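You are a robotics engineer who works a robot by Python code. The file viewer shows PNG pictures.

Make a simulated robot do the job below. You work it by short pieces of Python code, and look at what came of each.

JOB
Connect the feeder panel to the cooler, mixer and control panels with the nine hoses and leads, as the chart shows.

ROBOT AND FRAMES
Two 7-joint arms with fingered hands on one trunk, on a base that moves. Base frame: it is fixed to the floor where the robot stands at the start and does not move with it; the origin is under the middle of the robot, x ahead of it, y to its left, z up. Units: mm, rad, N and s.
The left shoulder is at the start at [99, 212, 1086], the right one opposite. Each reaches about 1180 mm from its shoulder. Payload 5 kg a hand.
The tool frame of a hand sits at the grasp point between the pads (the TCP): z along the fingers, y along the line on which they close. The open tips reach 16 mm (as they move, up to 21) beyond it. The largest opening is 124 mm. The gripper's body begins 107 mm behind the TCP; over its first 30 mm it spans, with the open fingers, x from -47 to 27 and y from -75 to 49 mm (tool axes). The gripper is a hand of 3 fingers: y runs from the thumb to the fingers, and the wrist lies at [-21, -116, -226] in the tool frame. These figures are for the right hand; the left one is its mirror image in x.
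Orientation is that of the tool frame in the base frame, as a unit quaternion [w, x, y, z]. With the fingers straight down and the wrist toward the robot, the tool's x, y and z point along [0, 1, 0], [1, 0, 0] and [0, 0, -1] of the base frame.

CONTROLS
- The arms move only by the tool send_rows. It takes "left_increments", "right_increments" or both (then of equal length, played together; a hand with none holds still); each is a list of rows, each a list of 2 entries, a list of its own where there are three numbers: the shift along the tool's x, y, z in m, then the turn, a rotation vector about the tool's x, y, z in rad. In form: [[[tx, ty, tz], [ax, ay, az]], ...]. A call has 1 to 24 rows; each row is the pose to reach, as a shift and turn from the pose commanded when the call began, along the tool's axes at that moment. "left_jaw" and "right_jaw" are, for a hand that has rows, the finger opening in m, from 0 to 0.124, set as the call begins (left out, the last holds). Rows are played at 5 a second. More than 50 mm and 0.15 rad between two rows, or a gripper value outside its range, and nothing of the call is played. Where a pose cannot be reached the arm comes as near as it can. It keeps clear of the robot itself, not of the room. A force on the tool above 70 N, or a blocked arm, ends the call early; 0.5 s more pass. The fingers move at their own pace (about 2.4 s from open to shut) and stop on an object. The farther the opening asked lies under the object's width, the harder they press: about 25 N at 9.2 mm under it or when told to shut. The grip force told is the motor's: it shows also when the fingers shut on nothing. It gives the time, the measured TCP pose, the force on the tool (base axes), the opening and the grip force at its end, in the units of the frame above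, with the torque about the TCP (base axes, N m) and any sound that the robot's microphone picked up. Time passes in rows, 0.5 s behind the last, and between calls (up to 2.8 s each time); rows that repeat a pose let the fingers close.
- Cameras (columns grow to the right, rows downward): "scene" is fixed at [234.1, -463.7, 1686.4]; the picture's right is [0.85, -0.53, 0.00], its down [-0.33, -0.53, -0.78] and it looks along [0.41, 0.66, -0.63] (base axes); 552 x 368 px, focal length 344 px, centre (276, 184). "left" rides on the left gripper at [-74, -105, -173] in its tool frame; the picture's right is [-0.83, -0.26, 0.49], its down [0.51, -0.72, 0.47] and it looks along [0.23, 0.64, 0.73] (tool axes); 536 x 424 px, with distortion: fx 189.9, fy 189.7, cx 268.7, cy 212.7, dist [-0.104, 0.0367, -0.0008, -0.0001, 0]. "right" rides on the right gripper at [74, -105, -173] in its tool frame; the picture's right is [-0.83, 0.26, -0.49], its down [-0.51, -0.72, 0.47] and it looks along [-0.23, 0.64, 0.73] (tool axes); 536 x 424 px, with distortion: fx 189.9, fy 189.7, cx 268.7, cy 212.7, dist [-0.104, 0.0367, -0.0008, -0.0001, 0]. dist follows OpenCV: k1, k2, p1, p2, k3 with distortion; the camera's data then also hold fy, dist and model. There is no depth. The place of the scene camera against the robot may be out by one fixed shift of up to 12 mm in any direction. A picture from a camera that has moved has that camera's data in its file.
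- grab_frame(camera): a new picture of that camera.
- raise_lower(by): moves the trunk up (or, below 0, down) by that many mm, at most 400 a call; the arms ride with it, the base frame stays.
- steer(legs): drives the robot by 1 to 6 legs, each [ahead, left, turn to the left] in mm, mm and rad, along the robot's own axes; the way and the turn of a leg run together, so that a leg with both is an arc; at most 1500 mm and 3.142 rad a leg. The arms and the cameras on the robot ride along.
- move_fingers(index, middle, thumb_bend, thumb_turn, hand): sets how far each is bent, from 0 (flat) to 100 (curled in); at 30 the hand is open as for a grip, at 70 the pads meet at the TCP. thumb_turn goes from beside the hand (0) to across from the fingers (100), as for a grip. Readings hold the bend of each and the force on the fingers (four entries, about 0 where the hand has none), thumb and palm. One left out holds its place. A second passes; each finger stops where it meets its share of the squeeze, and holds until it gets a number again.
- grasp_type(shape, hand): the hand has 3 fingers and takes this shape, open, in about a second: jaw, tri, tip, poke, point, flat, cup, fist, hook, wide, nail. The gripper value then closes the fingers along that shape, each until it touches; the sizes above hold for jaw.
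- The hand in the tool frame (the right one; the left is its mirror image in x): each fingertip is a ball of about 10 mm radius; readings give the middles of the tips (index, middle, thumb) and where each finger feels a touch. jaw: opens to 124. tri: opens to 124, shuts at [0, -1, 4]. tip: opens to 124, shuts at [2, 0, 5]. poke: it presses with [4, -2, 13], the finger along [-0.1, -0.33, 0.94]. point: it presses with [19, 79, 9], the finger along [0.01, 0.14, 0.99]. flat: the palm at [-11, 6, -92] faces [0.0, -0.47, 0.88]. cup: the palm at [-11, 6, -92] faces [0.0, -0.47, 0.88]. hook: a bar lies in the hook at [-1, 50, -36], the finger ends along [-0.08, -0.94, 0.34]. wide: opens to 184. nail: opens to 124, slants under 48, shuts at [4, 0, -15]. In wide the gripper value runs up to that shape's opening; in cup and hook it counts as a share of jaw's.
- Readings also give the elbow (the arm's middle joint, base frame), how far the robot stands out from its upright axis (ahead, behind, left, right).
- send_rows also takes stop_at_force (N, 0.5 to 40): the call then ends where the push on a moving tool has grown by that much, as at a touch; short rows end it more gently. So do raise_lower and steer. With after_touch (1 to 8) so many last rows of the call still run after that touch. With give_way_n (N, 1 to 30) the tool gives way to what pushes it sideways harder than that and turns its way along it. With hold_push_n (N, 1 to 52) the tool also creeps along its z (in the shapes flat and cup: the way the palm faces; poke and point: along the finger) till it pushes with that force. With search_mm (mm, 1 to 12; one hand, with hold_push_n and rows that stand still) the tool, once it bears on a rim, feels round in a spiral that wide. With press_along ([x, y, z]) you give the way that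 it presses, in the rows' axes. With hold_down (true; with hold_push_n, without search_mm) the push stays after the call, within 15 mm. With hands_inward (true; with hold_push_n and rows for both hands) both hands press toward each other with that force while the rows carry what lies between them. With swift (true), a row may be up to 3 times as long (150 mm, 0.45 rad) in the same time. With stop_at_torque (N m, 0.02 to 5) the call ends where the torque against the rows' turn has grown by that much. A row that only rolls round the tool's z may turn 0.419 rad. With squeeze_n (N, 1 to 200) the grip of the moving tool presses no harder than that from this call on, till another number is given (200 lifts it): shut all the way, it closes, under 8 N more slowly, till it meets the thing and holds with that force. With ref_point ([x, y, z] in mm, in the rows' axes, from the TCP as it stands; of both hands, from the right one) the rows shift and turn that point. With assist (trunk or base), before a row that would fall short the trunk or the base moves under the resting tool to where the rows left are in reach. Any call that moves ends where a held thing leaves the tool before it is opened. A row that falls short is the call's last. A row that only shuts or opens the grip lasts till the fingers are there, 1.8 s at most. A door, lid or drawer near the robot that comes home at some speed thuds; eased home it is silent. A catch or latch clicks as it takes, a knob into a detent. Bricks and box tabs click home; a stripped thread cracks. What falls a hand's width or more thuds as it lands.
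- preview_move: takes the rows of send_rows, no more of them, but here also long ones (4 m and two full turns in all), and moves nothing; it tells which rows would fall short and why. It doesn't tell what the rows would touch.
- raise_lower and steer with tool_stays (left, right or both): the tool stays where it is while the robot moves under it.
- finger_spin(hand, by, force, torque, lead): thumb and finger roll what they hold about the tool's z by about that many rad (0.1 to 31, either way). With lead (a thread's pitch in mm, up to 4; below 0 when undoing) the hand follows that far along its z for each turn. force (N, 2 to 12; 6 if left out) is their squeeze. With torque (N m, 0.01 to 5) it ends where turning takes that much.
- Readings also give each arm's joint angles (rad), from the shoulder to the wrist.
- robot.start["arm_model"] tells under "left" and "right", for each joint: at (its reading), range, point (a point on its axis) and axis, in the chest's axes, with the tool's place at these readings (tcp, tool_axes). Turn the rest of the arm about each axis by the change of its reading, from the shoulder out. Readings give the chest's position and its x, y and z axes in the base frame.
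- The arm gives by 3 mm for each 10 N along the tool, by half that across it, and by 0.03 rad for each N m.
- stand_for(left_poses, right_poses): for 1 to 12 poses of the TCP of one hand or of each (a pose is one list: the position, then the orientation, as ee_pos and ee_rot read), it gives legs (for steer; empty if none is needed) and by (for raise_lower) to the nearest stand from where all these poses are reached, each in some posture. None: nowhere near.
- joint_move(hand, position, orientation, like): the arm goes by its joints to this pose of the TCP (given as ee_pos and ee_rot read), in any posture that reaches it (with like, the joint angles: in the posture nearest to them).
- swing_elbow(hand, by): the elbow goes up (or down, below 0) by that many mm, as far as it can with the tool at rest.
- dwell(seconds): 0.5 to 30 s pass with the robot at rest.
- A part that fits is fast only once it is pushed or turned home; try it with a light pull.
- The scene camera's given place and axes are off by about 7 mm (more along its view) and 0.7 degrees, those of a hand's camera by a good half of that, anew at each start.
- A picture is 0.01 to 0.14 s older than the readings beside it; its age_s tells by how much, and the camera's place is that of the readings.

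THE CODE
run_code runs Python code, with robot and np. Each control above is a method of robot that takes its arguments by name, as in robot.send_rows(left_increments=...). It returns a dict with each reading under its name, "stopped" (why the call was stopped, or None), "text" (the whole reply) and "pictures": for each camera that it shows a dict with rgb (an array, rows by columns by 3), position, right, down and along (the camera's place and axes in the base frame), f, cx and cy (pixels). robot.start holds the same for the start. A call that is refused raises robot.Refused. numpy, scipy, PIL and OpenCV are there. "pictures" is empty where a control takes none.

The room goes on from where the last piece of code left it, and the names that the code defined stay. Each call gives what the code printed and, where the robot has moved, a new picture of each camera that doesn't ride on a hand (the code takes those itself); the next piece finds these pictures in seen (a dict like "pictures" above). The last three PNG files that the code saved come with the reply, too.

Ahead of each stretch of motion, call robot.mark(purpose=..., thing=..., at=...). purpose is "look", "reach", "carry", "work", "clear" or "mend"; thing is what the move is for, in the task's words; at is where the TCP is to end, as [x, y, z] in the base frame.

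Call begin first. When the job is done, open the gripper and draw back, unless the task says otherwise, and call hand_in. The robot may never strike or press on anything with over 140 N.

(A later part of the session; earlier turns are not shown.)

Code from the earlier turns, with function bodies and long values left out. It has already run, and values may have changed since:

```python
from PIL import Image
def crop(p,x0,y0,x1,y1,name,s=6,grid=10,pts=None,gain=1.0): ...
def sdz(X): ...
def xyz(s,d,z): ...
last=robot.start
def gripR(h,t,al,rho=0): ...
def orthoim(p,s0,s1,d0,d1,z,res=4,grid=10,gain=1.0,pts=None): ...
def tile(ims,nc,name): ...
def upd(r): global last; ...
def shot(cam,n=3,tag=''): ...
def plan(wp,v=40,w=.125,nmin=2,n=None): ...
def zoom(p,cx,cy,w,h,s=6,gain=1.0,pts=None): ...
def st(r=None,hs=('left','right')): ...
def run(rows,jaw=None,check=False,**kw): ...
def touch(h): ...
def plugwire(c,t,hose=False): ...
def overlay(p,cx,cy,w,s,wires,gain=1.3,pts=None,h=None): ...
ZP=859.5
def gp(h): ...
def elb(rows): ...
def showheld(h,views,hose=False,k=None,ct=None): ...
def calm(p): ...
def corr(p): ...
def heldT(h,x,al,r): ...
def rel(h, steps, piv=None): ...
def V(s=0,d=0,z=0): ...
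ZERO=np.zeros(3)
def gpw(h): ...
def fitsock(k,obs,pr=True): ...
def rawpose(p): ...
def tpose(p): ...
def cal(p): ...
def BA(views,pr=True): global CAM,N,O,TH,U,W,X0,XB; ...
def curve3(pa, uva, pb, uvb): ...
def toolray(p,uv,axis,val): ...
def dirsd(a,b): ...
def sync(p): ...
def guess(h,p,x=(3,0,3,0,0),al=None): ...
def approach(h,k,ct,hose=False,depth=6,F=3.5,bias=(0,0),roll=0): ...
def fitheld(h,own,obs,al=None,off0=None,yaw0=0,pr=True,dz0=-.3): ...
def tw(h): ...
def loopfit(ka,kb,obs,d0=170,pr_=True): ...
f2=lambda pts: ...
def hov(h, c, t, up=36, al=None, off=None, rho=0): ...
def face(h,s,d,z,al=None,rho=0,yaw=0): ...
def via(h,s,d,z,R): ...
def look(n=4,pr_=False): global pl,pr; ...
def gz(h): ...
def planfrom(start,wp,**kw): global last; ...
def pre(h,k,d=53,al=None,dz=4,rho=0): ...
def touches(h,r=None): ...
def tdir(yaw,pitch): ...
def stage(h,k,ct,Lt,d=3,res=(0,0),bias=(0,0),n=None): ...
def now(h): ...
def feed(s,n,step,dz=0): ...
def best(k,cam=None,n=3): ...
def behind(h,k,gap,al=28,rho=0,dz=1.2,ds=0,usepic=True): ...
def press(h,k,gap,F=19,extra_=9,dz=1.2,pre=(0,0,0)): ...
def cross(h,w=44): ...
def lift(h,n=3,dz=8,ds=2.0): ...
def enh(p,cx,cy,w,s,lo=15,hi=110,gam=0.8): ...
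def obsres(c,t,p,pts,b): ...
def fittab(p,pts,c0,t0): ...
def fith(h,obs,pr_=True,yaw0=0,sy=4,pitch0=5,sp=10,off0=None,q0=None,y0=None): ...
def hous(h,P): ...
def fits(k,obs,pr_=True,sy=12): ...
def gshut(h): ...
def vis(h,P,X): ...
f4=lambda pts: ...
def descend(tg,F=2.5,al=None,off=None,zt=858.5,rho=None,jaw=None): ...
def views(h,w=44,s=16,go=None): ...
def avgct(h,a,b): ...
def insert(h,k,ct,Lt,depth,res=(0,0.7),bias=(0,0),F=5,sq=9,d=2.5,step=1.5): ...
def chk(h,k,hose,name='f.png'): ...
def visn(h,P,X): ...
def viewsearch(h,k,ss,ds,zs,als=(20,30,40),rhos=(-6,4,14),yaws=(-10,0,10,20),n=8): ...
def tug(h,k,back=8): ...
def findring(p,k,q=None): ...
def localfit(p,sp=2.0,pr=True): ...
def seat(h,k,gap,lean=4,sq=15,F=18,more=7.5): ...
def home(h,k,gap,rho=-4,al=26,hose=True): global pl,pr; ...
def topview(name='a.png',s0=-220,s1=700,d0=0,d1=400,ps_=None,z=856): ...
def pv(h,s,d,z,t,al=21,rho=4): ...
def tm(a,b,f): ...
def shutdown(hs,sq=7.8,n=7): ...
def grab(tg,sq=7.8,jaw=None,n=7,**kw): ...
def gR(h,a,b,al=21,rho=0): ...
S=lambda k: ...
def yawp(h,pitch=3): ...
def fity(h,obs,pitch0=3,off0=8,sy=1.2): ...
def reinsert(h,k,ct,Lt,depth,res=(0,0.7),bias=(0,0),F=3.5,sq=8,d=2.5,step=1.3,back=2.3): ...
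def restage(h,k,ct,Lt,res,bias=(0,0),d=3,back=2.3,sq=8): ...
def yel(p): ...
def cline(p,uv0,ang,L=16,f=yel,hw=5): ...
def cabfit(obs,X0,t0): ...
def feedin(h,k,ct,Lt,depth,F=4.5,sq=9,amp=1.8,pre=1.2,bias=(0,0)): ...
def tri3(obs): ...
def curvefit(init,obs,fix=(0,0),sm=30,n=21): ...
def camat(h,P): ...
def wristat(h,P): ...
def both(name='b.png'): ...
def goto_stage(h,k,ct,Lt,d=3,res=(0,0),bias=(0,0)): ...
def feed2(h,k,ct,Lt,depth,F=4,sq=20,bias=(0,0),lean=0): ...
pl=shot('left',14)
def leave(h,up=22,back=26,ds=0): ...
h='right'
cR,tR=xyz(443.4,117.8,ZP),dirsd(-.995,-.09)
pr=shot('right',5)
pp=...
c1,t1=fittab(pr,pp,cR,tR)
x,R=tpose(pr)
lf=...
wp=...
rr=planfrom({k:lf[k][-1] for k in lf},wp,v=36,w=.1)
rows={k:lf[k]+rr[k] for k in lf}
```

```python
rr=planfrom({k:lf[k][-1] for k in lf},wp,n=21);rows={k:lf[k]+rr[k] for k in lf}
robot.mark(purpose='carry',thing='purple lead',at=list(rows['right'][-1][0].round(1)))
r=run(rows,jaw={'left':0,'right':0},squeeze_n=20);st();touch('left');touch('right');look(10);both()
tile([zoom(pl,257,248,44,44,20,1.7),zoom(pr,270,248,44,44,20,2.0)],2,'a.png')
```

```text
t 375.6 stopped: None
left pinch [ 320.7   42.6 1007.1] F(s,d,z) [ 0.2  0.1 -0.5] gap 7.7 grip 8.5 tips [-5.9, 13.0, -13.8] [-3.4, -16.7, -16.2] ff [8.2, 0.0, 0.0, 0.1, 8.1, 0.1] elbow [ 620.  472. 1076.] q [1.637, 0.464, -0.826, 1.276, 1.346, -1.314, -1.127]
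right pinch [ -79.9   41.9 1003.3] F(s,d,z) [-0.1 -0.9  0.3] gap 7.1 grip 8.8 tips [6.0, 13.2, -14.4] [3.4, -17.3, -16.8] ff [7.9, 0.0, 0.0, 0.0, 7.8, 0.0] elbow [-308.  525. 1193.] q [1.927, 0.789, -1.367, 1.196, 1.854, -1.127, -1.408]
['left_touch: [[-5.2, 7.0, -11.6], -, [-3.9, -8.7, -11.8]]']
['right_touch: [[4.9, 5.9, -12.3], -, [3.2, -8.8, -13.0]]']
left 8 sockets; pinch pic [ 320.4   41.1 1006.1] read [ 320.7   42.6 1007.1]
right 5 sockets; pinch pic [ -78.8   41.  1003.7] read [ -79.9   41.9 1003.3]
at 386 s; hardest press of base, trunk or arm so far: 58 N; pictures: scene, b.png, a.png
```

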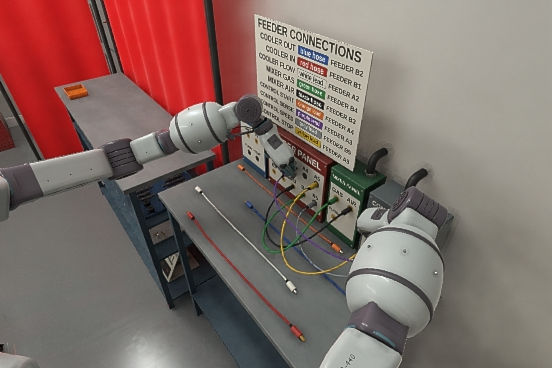

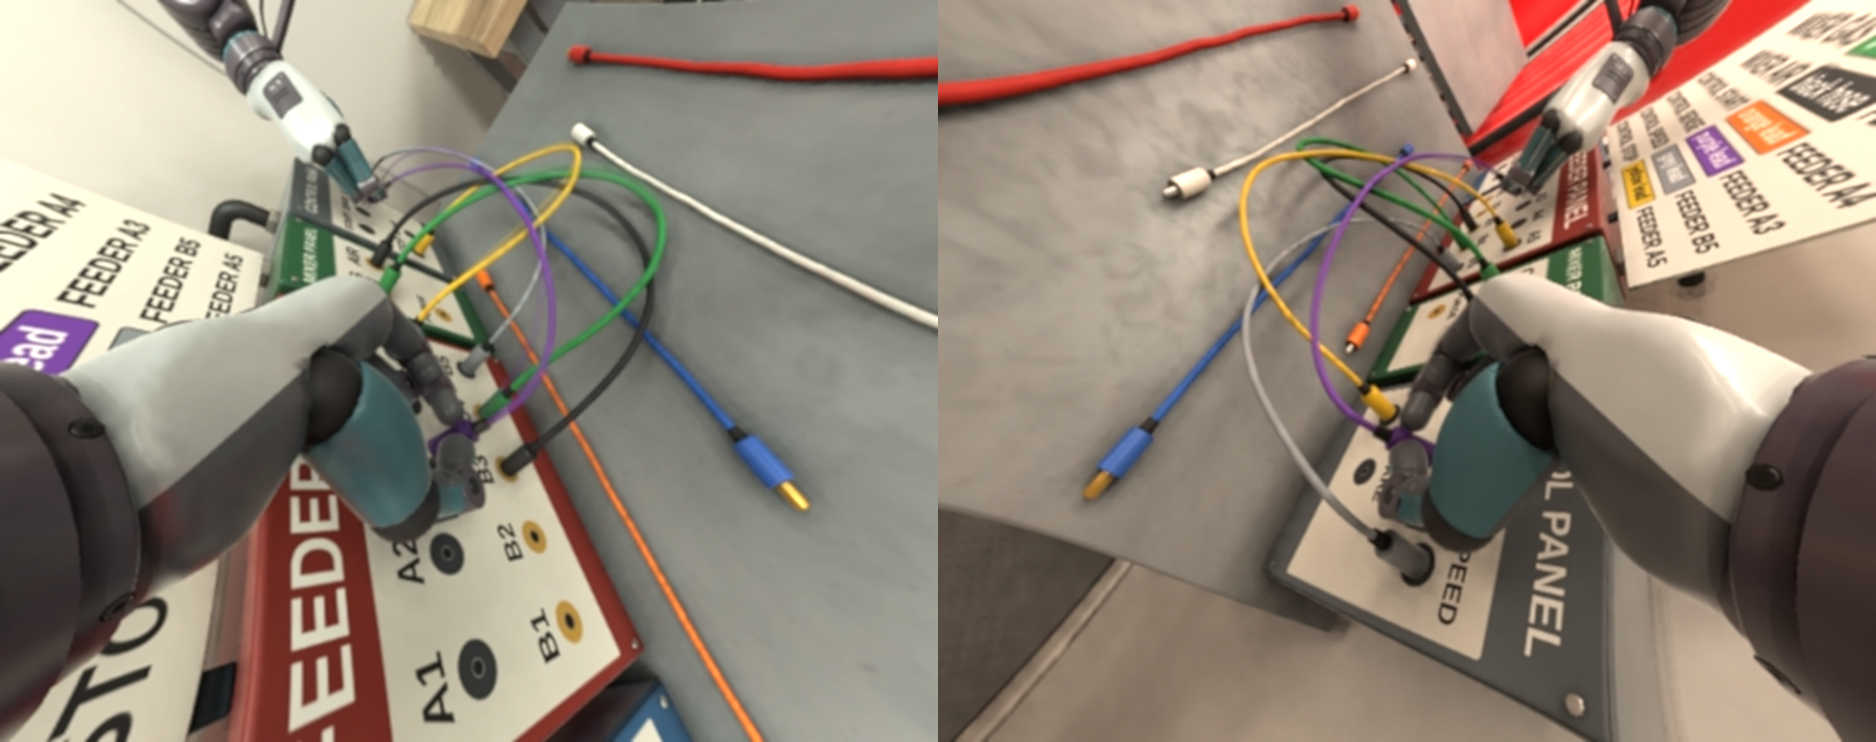

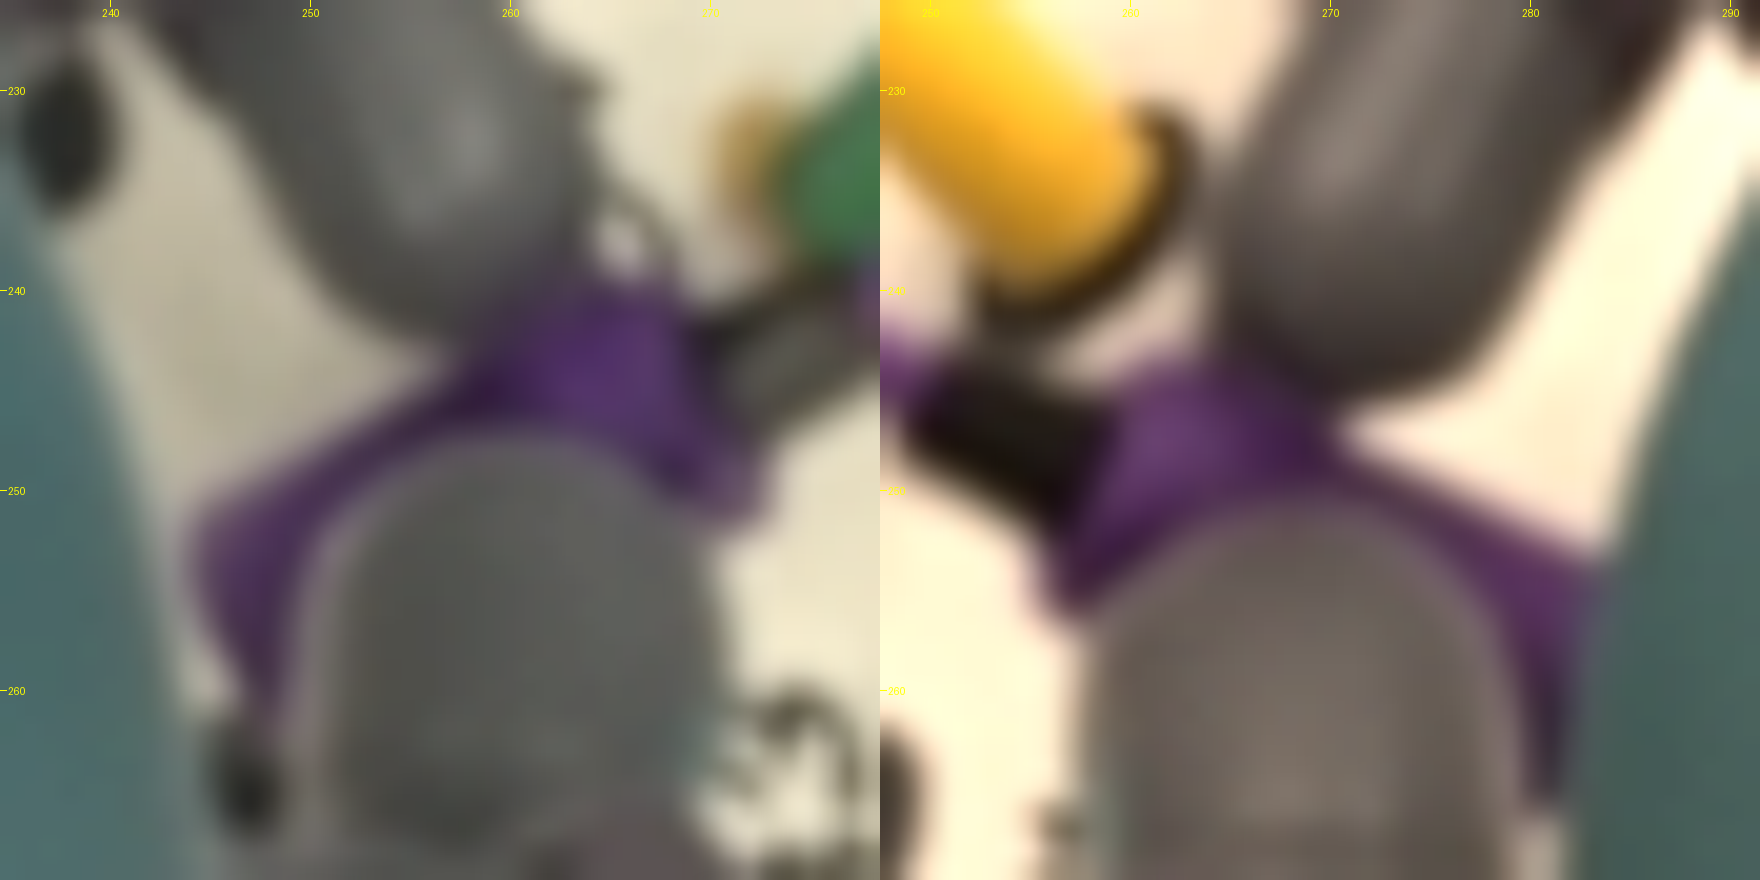

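```python
look(8);both();ps=shot('scene',4);localfit(ps,pr=False)
tile([zoom(pl,260,250,44,44,20,1.9),zoom(pr,267,250,44,44,20,1.9)],2,'a.png');crop(ps,260,150,370,290,'c.png',s=9,gain=1.4)
```

```text
left 8 sockets; pinch pic [ 320.5   41.1 1006.1] read [ 320.7   42.6 1007.1]
right 5 sockets; pinch pic [ -78.8   41.  1003.7] read [ -79.9   41.9 1003.3]
at 402 s; hardest press of base, trunk or arm so far: 58 N; pictures: b.png, a.png, c.png
```

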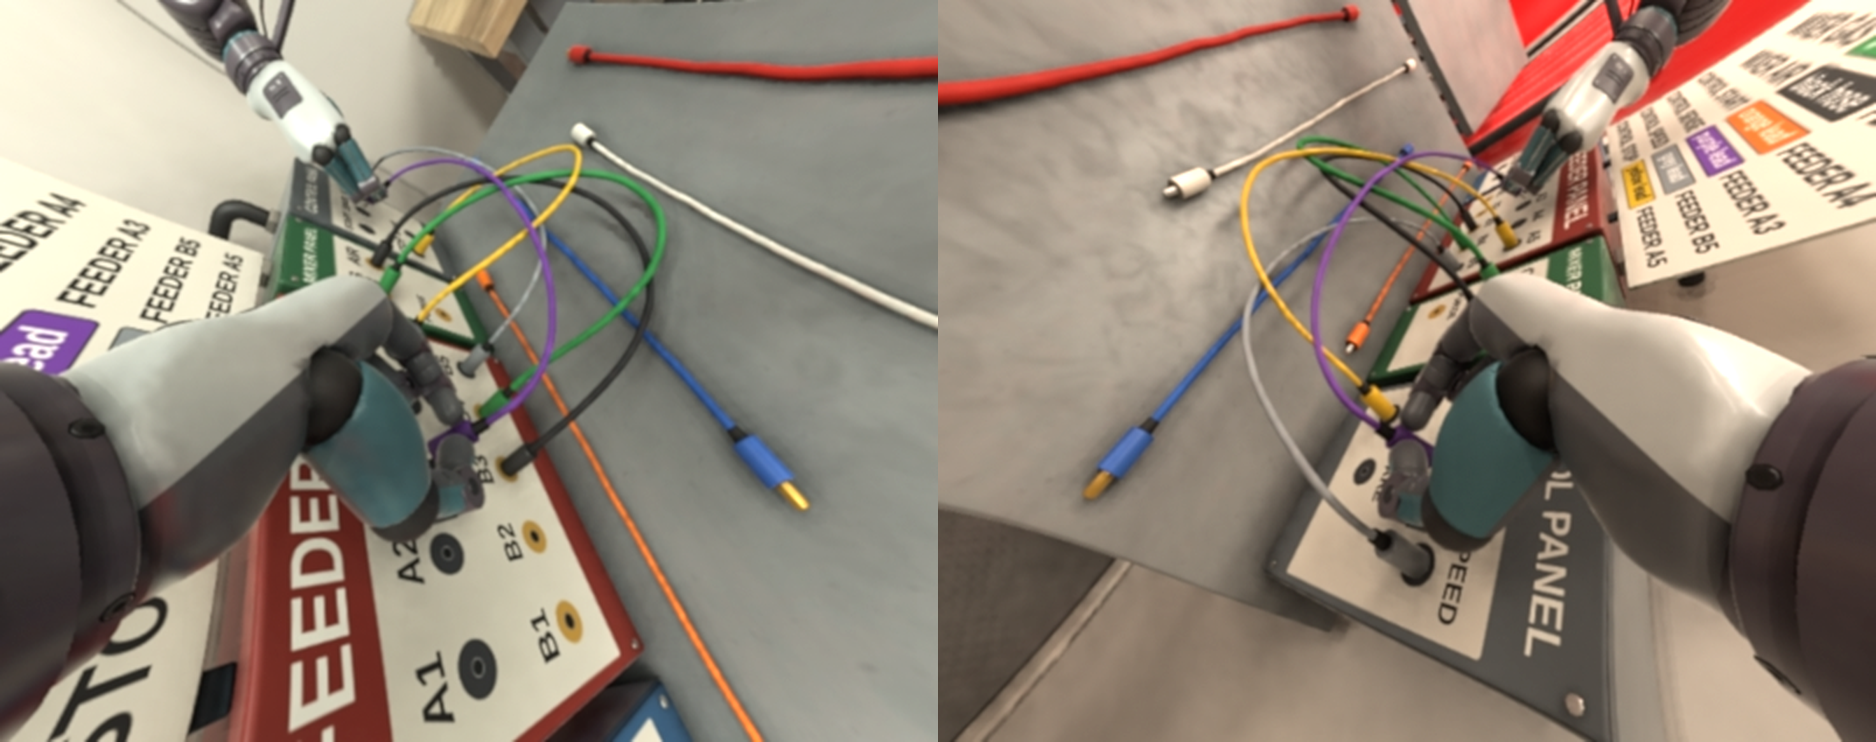

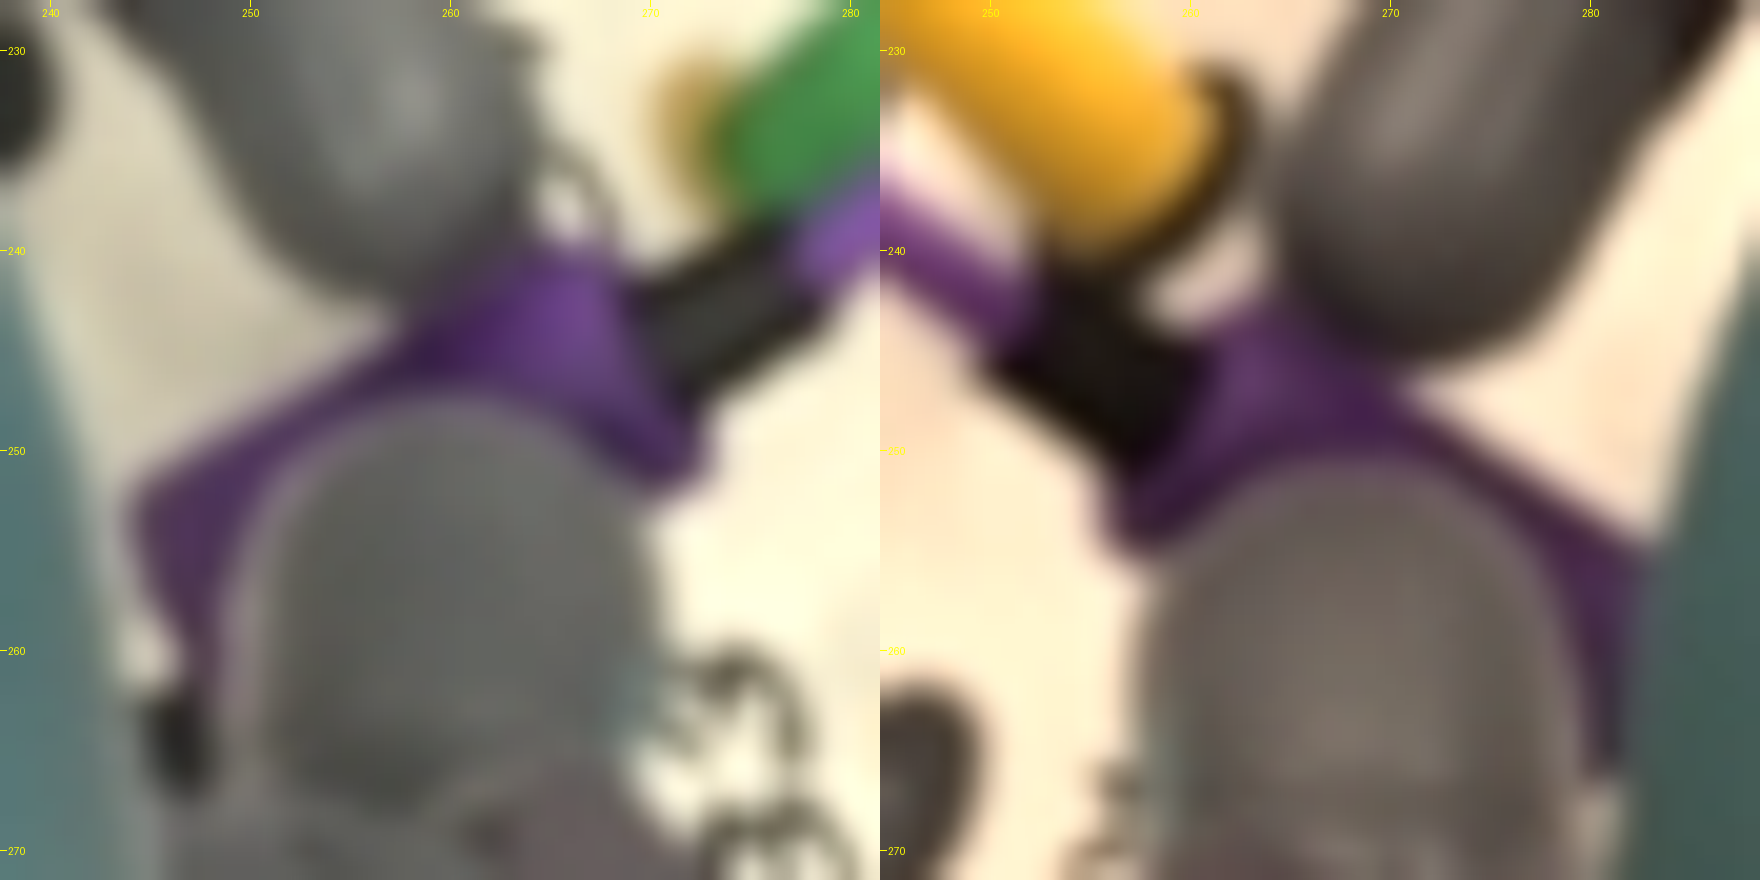

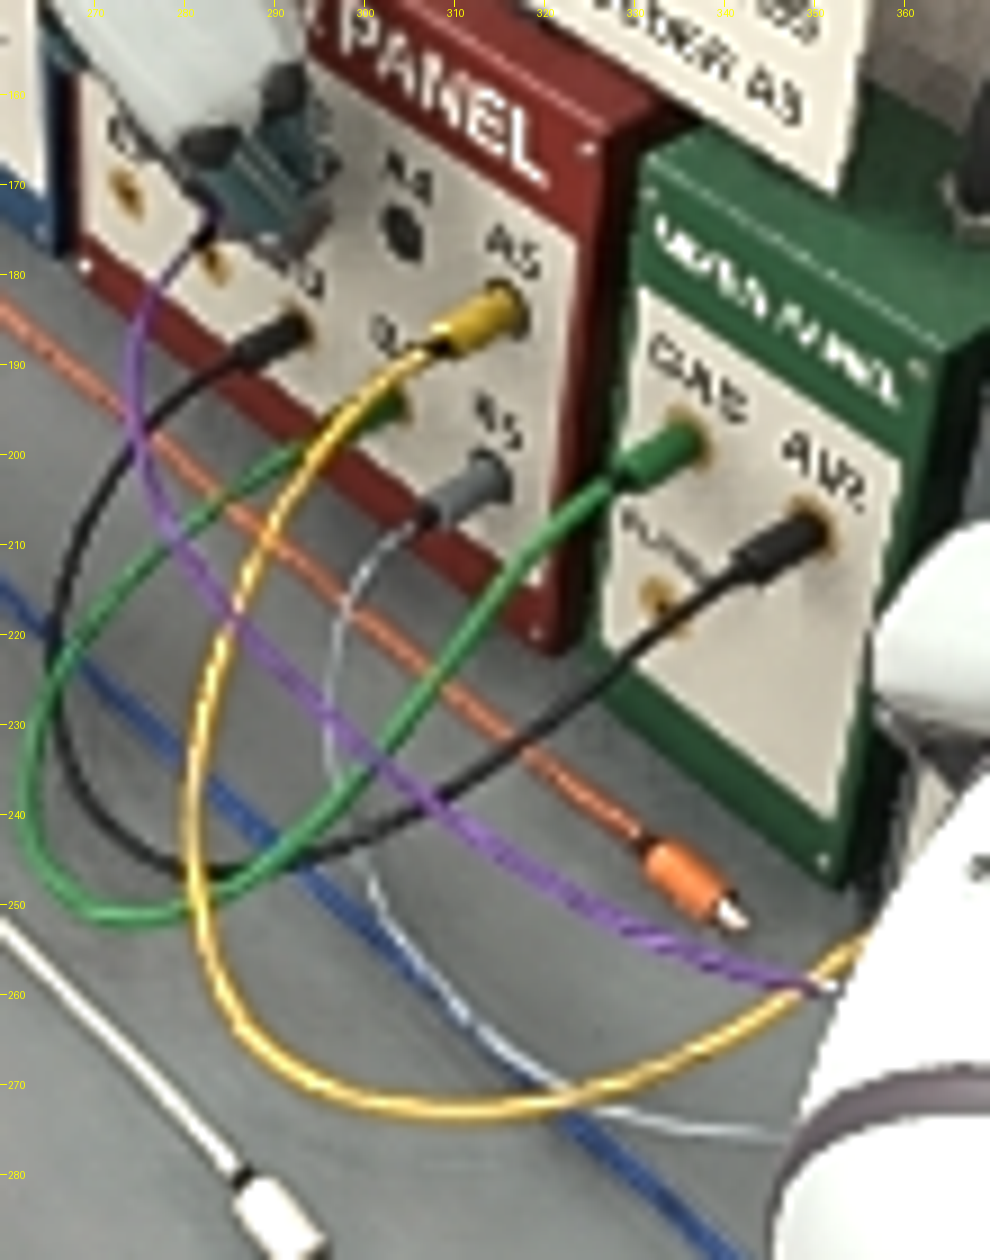

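```python
fr=[robot.grab_frame(camera='right') for i in range(8)]
def getp(r,c): return r['pictures'][c]
ims=[]
for r_ in fr:
    p=getp(r_,'right');a=p['rgb'][170:280,200:300];ims.append(Image.fromarray(np.clip(a*1.6,0,255).astype(np.uint8)).resize((450,495),Image.LANCZOS))
print([r_.get('t') for r_ in fr]);tile(ims,4,'a.png');print(fr[-1]['text'][:600])
```

```text
[None, None, None, None, None, None, None, None]
taken
at 409 s; hardest press of base, trunk or arm so far: 58 N; pictures: a.png
```

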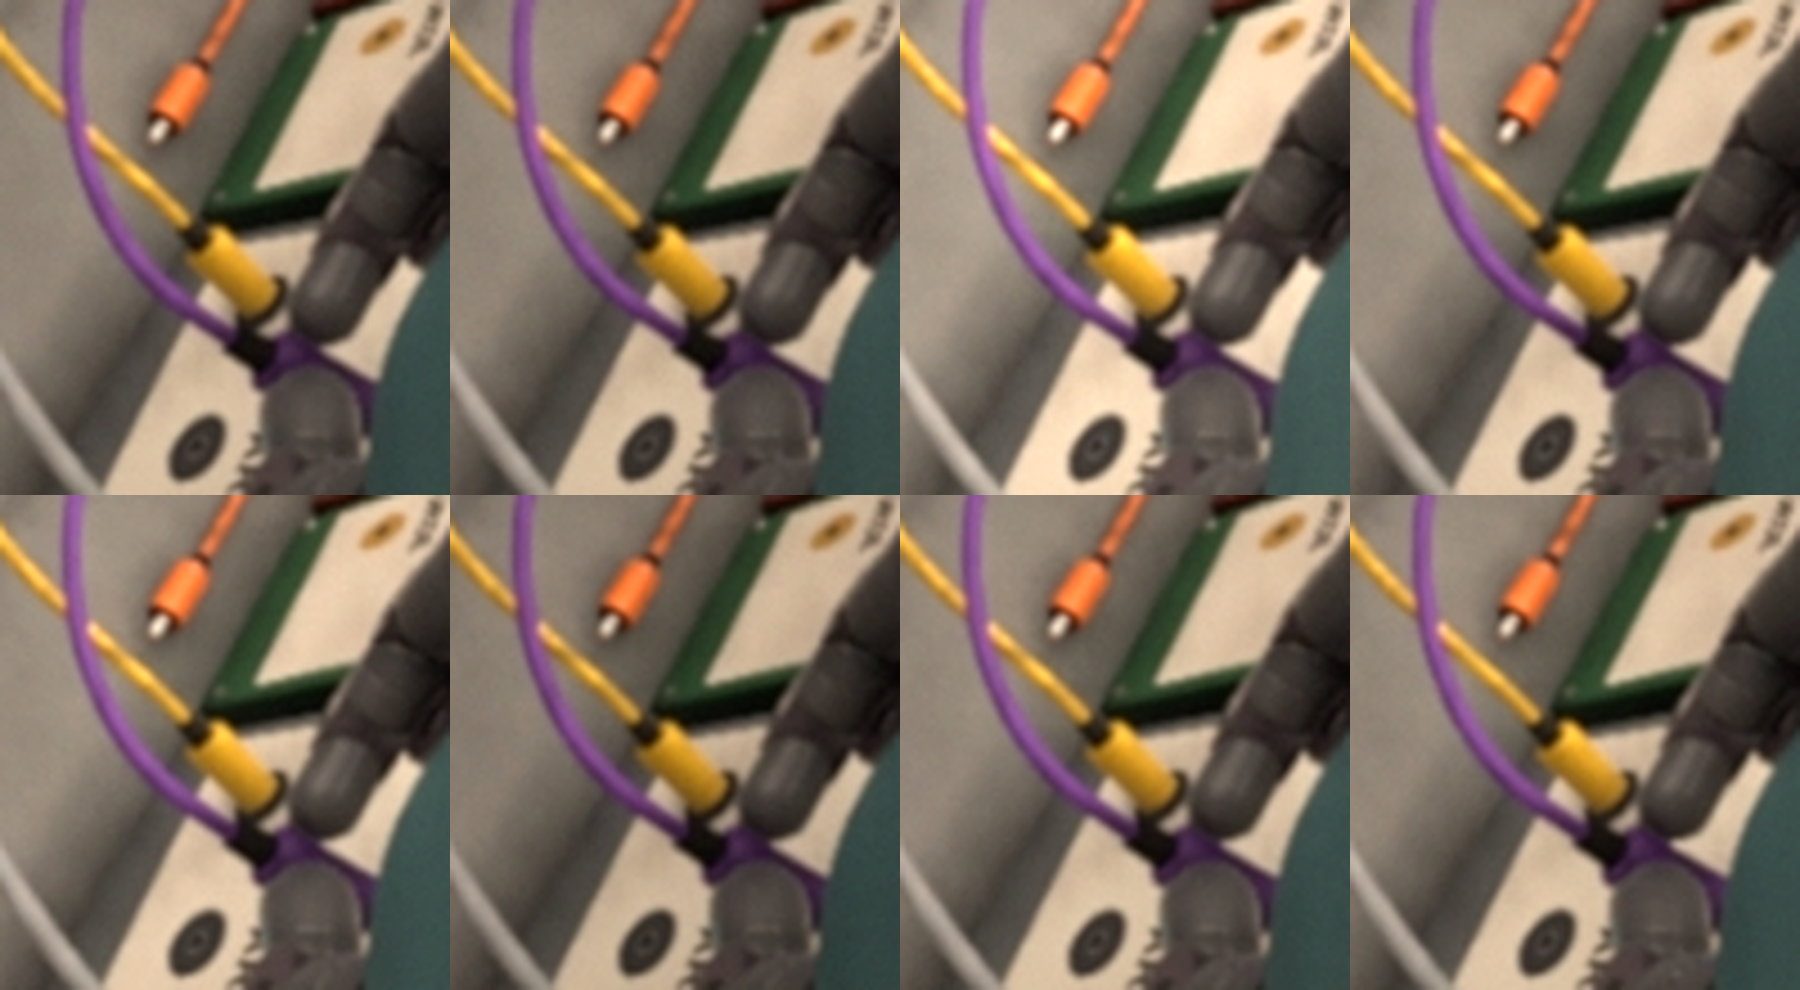

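```python
look(4)
tile([zoom(pl,260,250,44,44,20,1.9),zoom(pr,267,250,44,44,20,1.9)],2,'a.png')
def pur(p): a=p['rgb'].astype(float);return np.clip((a[...,0]+a[...,2])/2-a[...,1]-4,0,None)
A=cline(pl,(281,238.5),-32,205,f=pur,hw=4);B=cline(pr,(245,238),-143,165,f=pur,hw=4)
print(A[::15].round().tolist());print(B[::15].round().tolist())
PC=curvefit([(322,52,998),(320,75,987),(290,130,960),(200,160,950),(100,165,945),(0,145,955),(-68,80,988),(-79,52,999)],[(pl,A[::7]),(pr,B[::7]),(ps,[(277,181),(274,191),(276,203),(281,212),(290,223),(300,233),(312,242),(325,250),(340,257)])],(0,0),n=21)
```

```text
left 8 sockets; pinch pic [ 320.5   41.1 1006.1] read [ 320.7   42.6 1007.1]
right 5 sockets; pinch pic [ -78.8   41.  1003.7] read [ -79.9   41.9 1003.3]
[[281.0, 239.0], [294.0, 230.0], [303.0, 218.0], [308.0, 205.0], [313.0, 190.0], [313.0, 175.0], [312.0, 160.0], [308.0, 146.0], [303.0, 132.0], [296.0, 118.0], [287.0, 107.0], [275.0, 97.0], [261.0, 92.0], [246.0, 92.0]]
[[244.0, 239.0], [233.0, 229.0], [224.0, 217.0], [218.0, 203.0], [215.0, 189.0], [215.0, 174.0], [217.0, 159.0], [222.0, 145.0], [228.0, 131.0], [235.0, 118.0], [245.0, 106.0]]
len 480 cost 2.7
[[323, 62, 989], [316, 81, 977], [302, 99, 969], [283, 114, 966], [262, 125, 964], [240, 134, 962], [217, 141, 961], [193, 145, 960], [169, 148, 959], [146, 150, 958], [122, 150, 956], [98, 150, 955], [74, 148, 954], [50, 144, 954], [27, 139, 954], [3, 133, 955], [-19, 126, 957], [-41, 116, 961], [-60, 102, 967], [-74, 86, 976], [-83, 66, 988]]
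at 416 s; hardest press of base, trunk or arm so far: 58 N; pictures: a.png
```

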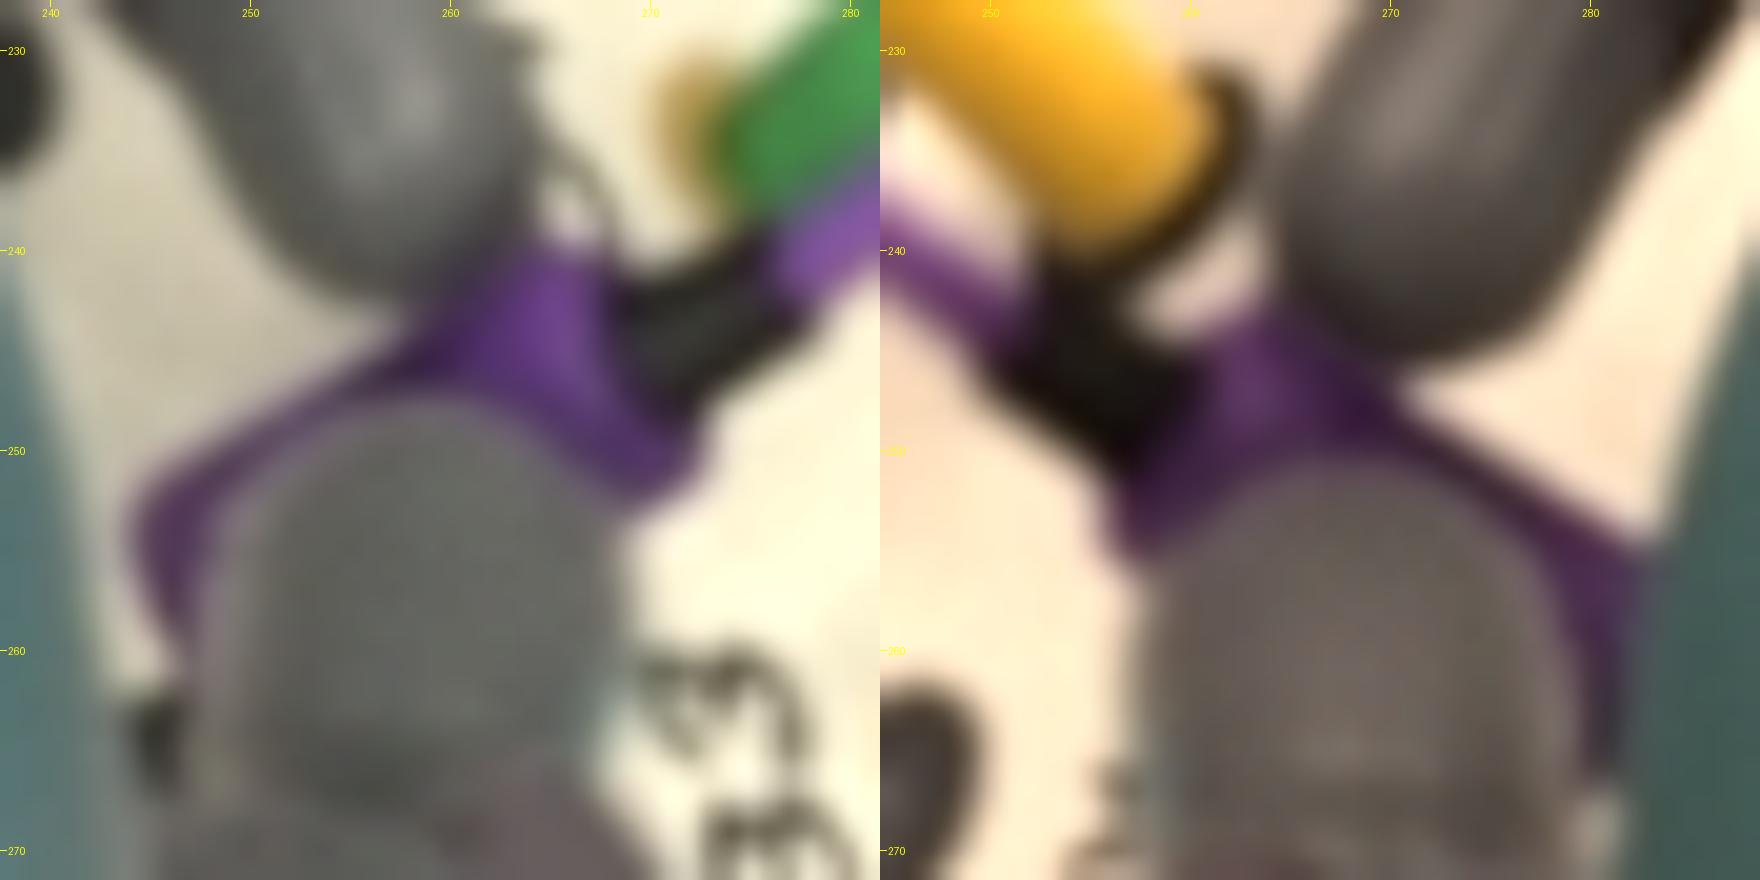

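```python
r=upd(robot.dwell(seconds=.5));st();touch('left');touch('right')
for p in (pl,pr): p['read']={k:v for k,v in last.items() if k not in('pictures','text','arm_model')}
ptsL=[('R',(265.5,239.8)),('R',(267.6,240.5)),('R',(273,249)),('R',(271.5,252)),('edge',(257,244)),('edge',(252,246.9)),('edge',(247,250)),('F',(243.8,253.3)),('F',(244.8,257.5)),('F',(246.3,260.8)),('axis',(277.5,241.2)),('axis',(271.5,244.3))]
ptsR=[('R',(263.5,242.8)),('R',(261,243.8)),('R',(255.4,252.5)),('R',(256.5,255.7)),('edge',(272,248)),('edge',(277,250.9)),('edge',(282,254)),('axis',(250.7,242.8)),('axis',(256.5,246.7)),('F',(280.3,266.5))]
ctL=fity('left',[(pl,ptsL)],pitch0=25,off0=7,sy=3);ctR=fity('right',[(pr,ptsR)],pitch0=25,off0=7,sy=3)
for p,P_,ct in ((pl,A,ctL),(pr,B,ctR)): print(sdz(ct[0]-25*ct[1]))
tile([overlay(pl,260,250,44,20,plugwire(*ctL),1.9),overlay(pr,267,250,44,20,plugwire(*ctR),1.9)],2,'a.png')
```

```text
t 419.8 stopped: None
left pinch [ 320.7   42.7 1005.7] F(s,d,z) [0.5 0.6 0.4] gap 6.5 grip 8.6 tips [-6.4, 13.7, -12.6] [-4.0, -16.9, -15.8] ff [9.0, 0.1, 0.0, 0.1, 8.8, 0.1] elbow [ 620.  472. 1076.] q [1.637, 0.464, -0.827, 1.278, 1.342, -1.314, -1.127]
right pinch [ -79.9   41.  1003. ] F(s,d,z) [ 1.  -0.3 -0.5] gap 6.1 grip 9.0 tips [5.7, 11.9, -14.2] [2.2, -16.6, -15.8] ff [7.7, 0.0, 0.1, 0.0, 7.8, 0.0] elbow [-308.  525. 1193.] q [1.927, 0.789, -1.367, 1.197, 1.854, -1.127, -1.407]
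['left_touch: [[0.4, 4.9, -5.8], -, [2.5, -9.1, -6.1]]']
['right_touch: [[0.2, 4.8, -6.0], -, [-3.0, -9.7, -5.6]]']
yaw prior 4.6
left pitch,yaw,off,dy,dz [15.78  5.42  8.55  0.37 -1.23] bias [-0.05 -0.08] cost 2.7 
  tip(27) [ 317.88    4.82 1005.82] +- [0.91 0.79 1.35] dir(s,z) deg [-5.93 14.3 ] tool c,t [ 2.1  -1.65 -4.62] [0.99 0.09 0.14]
yaw prior 7.1
right pitch,yaw,off,dy,dz [10.5   4.67  8.23 -0.09 -1.59] bias [-0.    0.04] cost 2.4 
  tip(27) [-77.49   3.81 999.82] +- [0.82 0.78 1.55] dir(s,z) deg [5.53 8.73] tool c,t [-1.93 -2.46 -4.04] [-0.97  0.08  0.23]
[323.25  54.92 992.98]
[-82.5   54.96 991.93]
at 420 s; hardest press of base, trunk or arm so far: 58 N; pictures: scene, a.png
```

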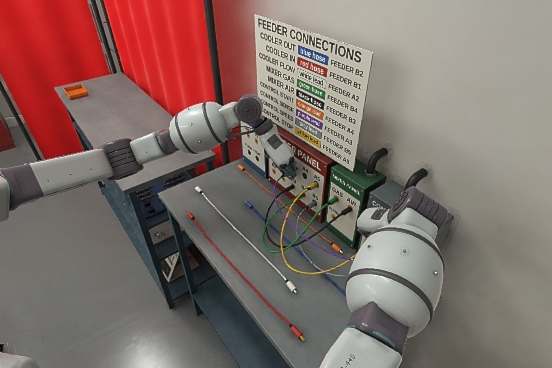

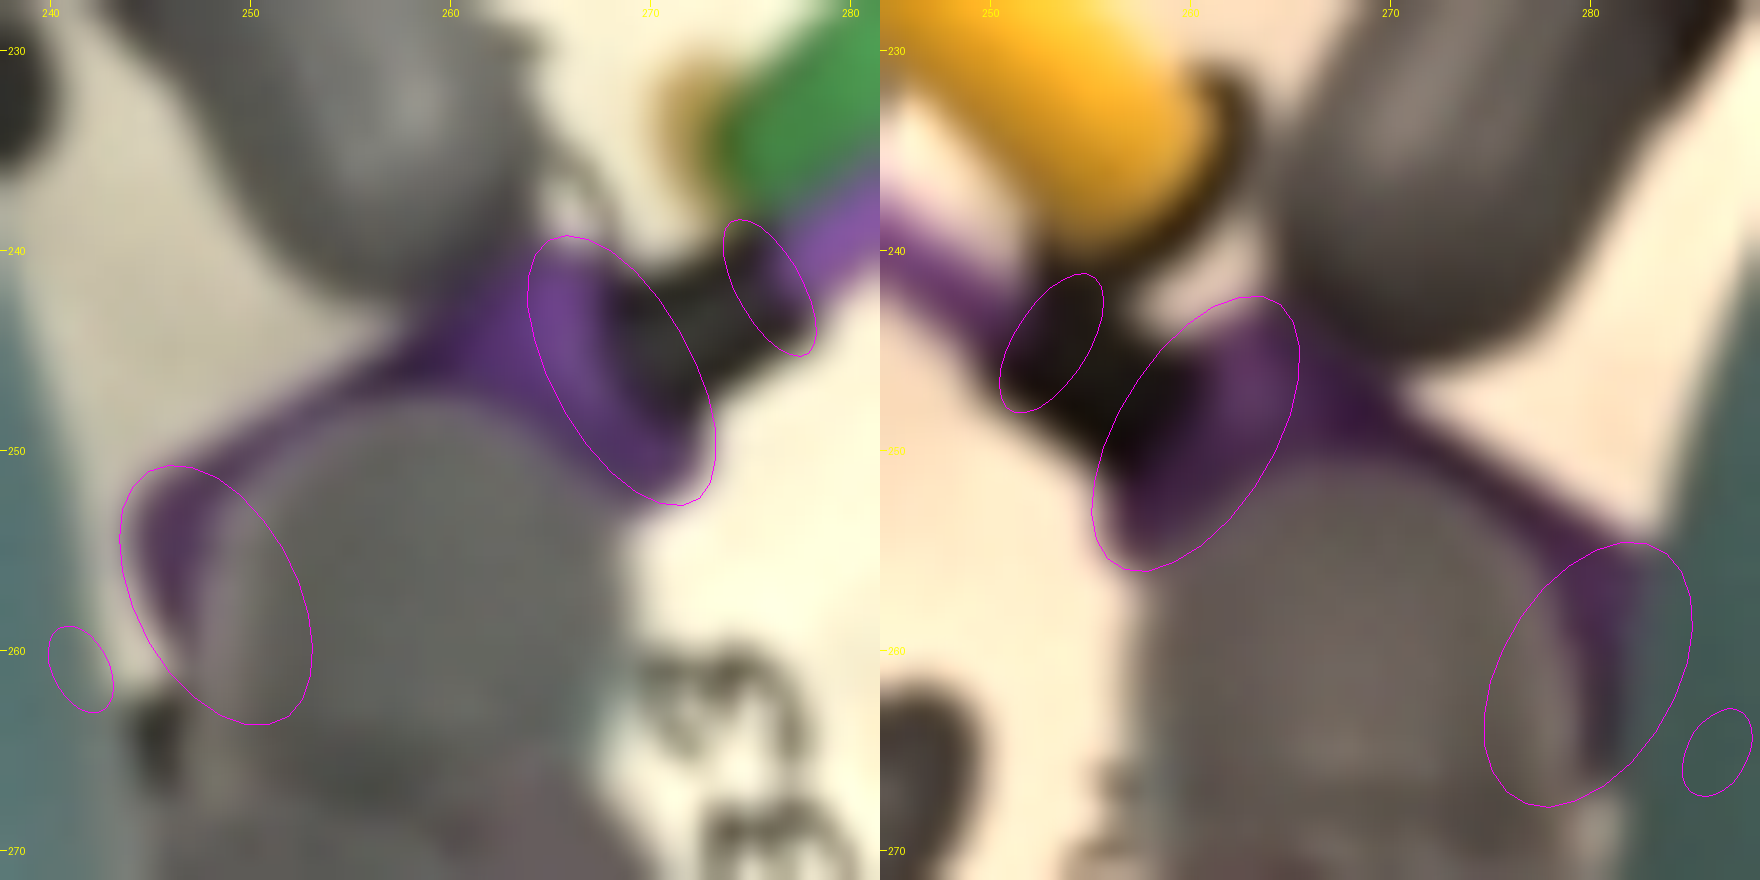

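```python
tL=dirsd(.72,-.69);tR=dirsd(-.72,-.69)
wp={'left':[via('left',332,100,992,gR('left',.15,-1,20,-1)),via('left',352,165,935,gR('left',.52,-.85,18,2)),via('left',358,192,890,gripR('left',tL,18,4)),via('left',358,193,873,gripR('left',tL,18,4))],
    'right':[via('right',-81,108,995,gR('right',-.15,-1,21,-4)),via('right',-78,176,945,gR('right',-.52,-.85,20,0)),via('right',-75,200,892,gripR('right',tR,19,4)),via('right',-75,202,873,gripR('right',tR,19,4))]}
rows=plan(wp,v=20,w=.07);elb(rows)
robot.mark(purpose='mend',thing='purple plugs (set down to grip anew)',at=list(rows['right'][-1][0].round(1)))
r=run(rows,check=True);st();touch('left');touch('right');look(2);both()
tile([zoom(pl,260,250,50,50,18,1.7),zoom(pr,267,250,50,50,18,1.9)],2,'a.png')
```

```text
left 16 rows; elbow min z [723. 615. 962.] end [723. 615. 962.] margin 0.60
right 16 rows; elbow min z [-412.  657. 1158.] end [-412.  657. 1158.] margin 0.61
t 424.9 stopped: None
left pinch [358.4 192.5 872.4] F(s,d,z) [1.4 0.7 0.3] gap 5.8 grip 8.9 tips [-5.8, 12.5, -13.5] [-4.4, -17.1, -15.8] ff [8.8, 0.0, 0.1, 0.1, 8.5, 0.0] elbow [724. 614. 963.] q [1.21, 0.717, -0.806, 1.908, 0.681, -1.159, 0.021]
right pinch [-76.3 201.5 876.2] F(s,d,z) [ 0.2  0.4 -0.4] gap 5.6 grip 8.6 tips [5.7, 11.9, -14.2] [3.0, -16.8, -16.3] ff [7.6, 0.1, 0.0, 0.1, 7.6, 0.0] elbow [-411.  657. 1160.] q [1.735, 1.138, -1.51, 1.897, 0.949, -0.702, 0.129]
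['left_touch: [[-1.1, 4.4, -5.5], -, [0.9, -10.3, -4.9]]']
['right_touch: [[0.2, 5.4, -5.9], -, [-2.0, -10.3, -6.1]]']
left 8 sockets; pinch pic [358.8 191.4 872.1] read [358.4 192.5 872.4]
right 9 sockets; pinch pic [-77.4 201.5 874.7] read [-76.3 201.5 876.2]
at 425 s; hardest press of base, trunk or arm so far: 58 N; pictures: scene, b.png, a.png
```

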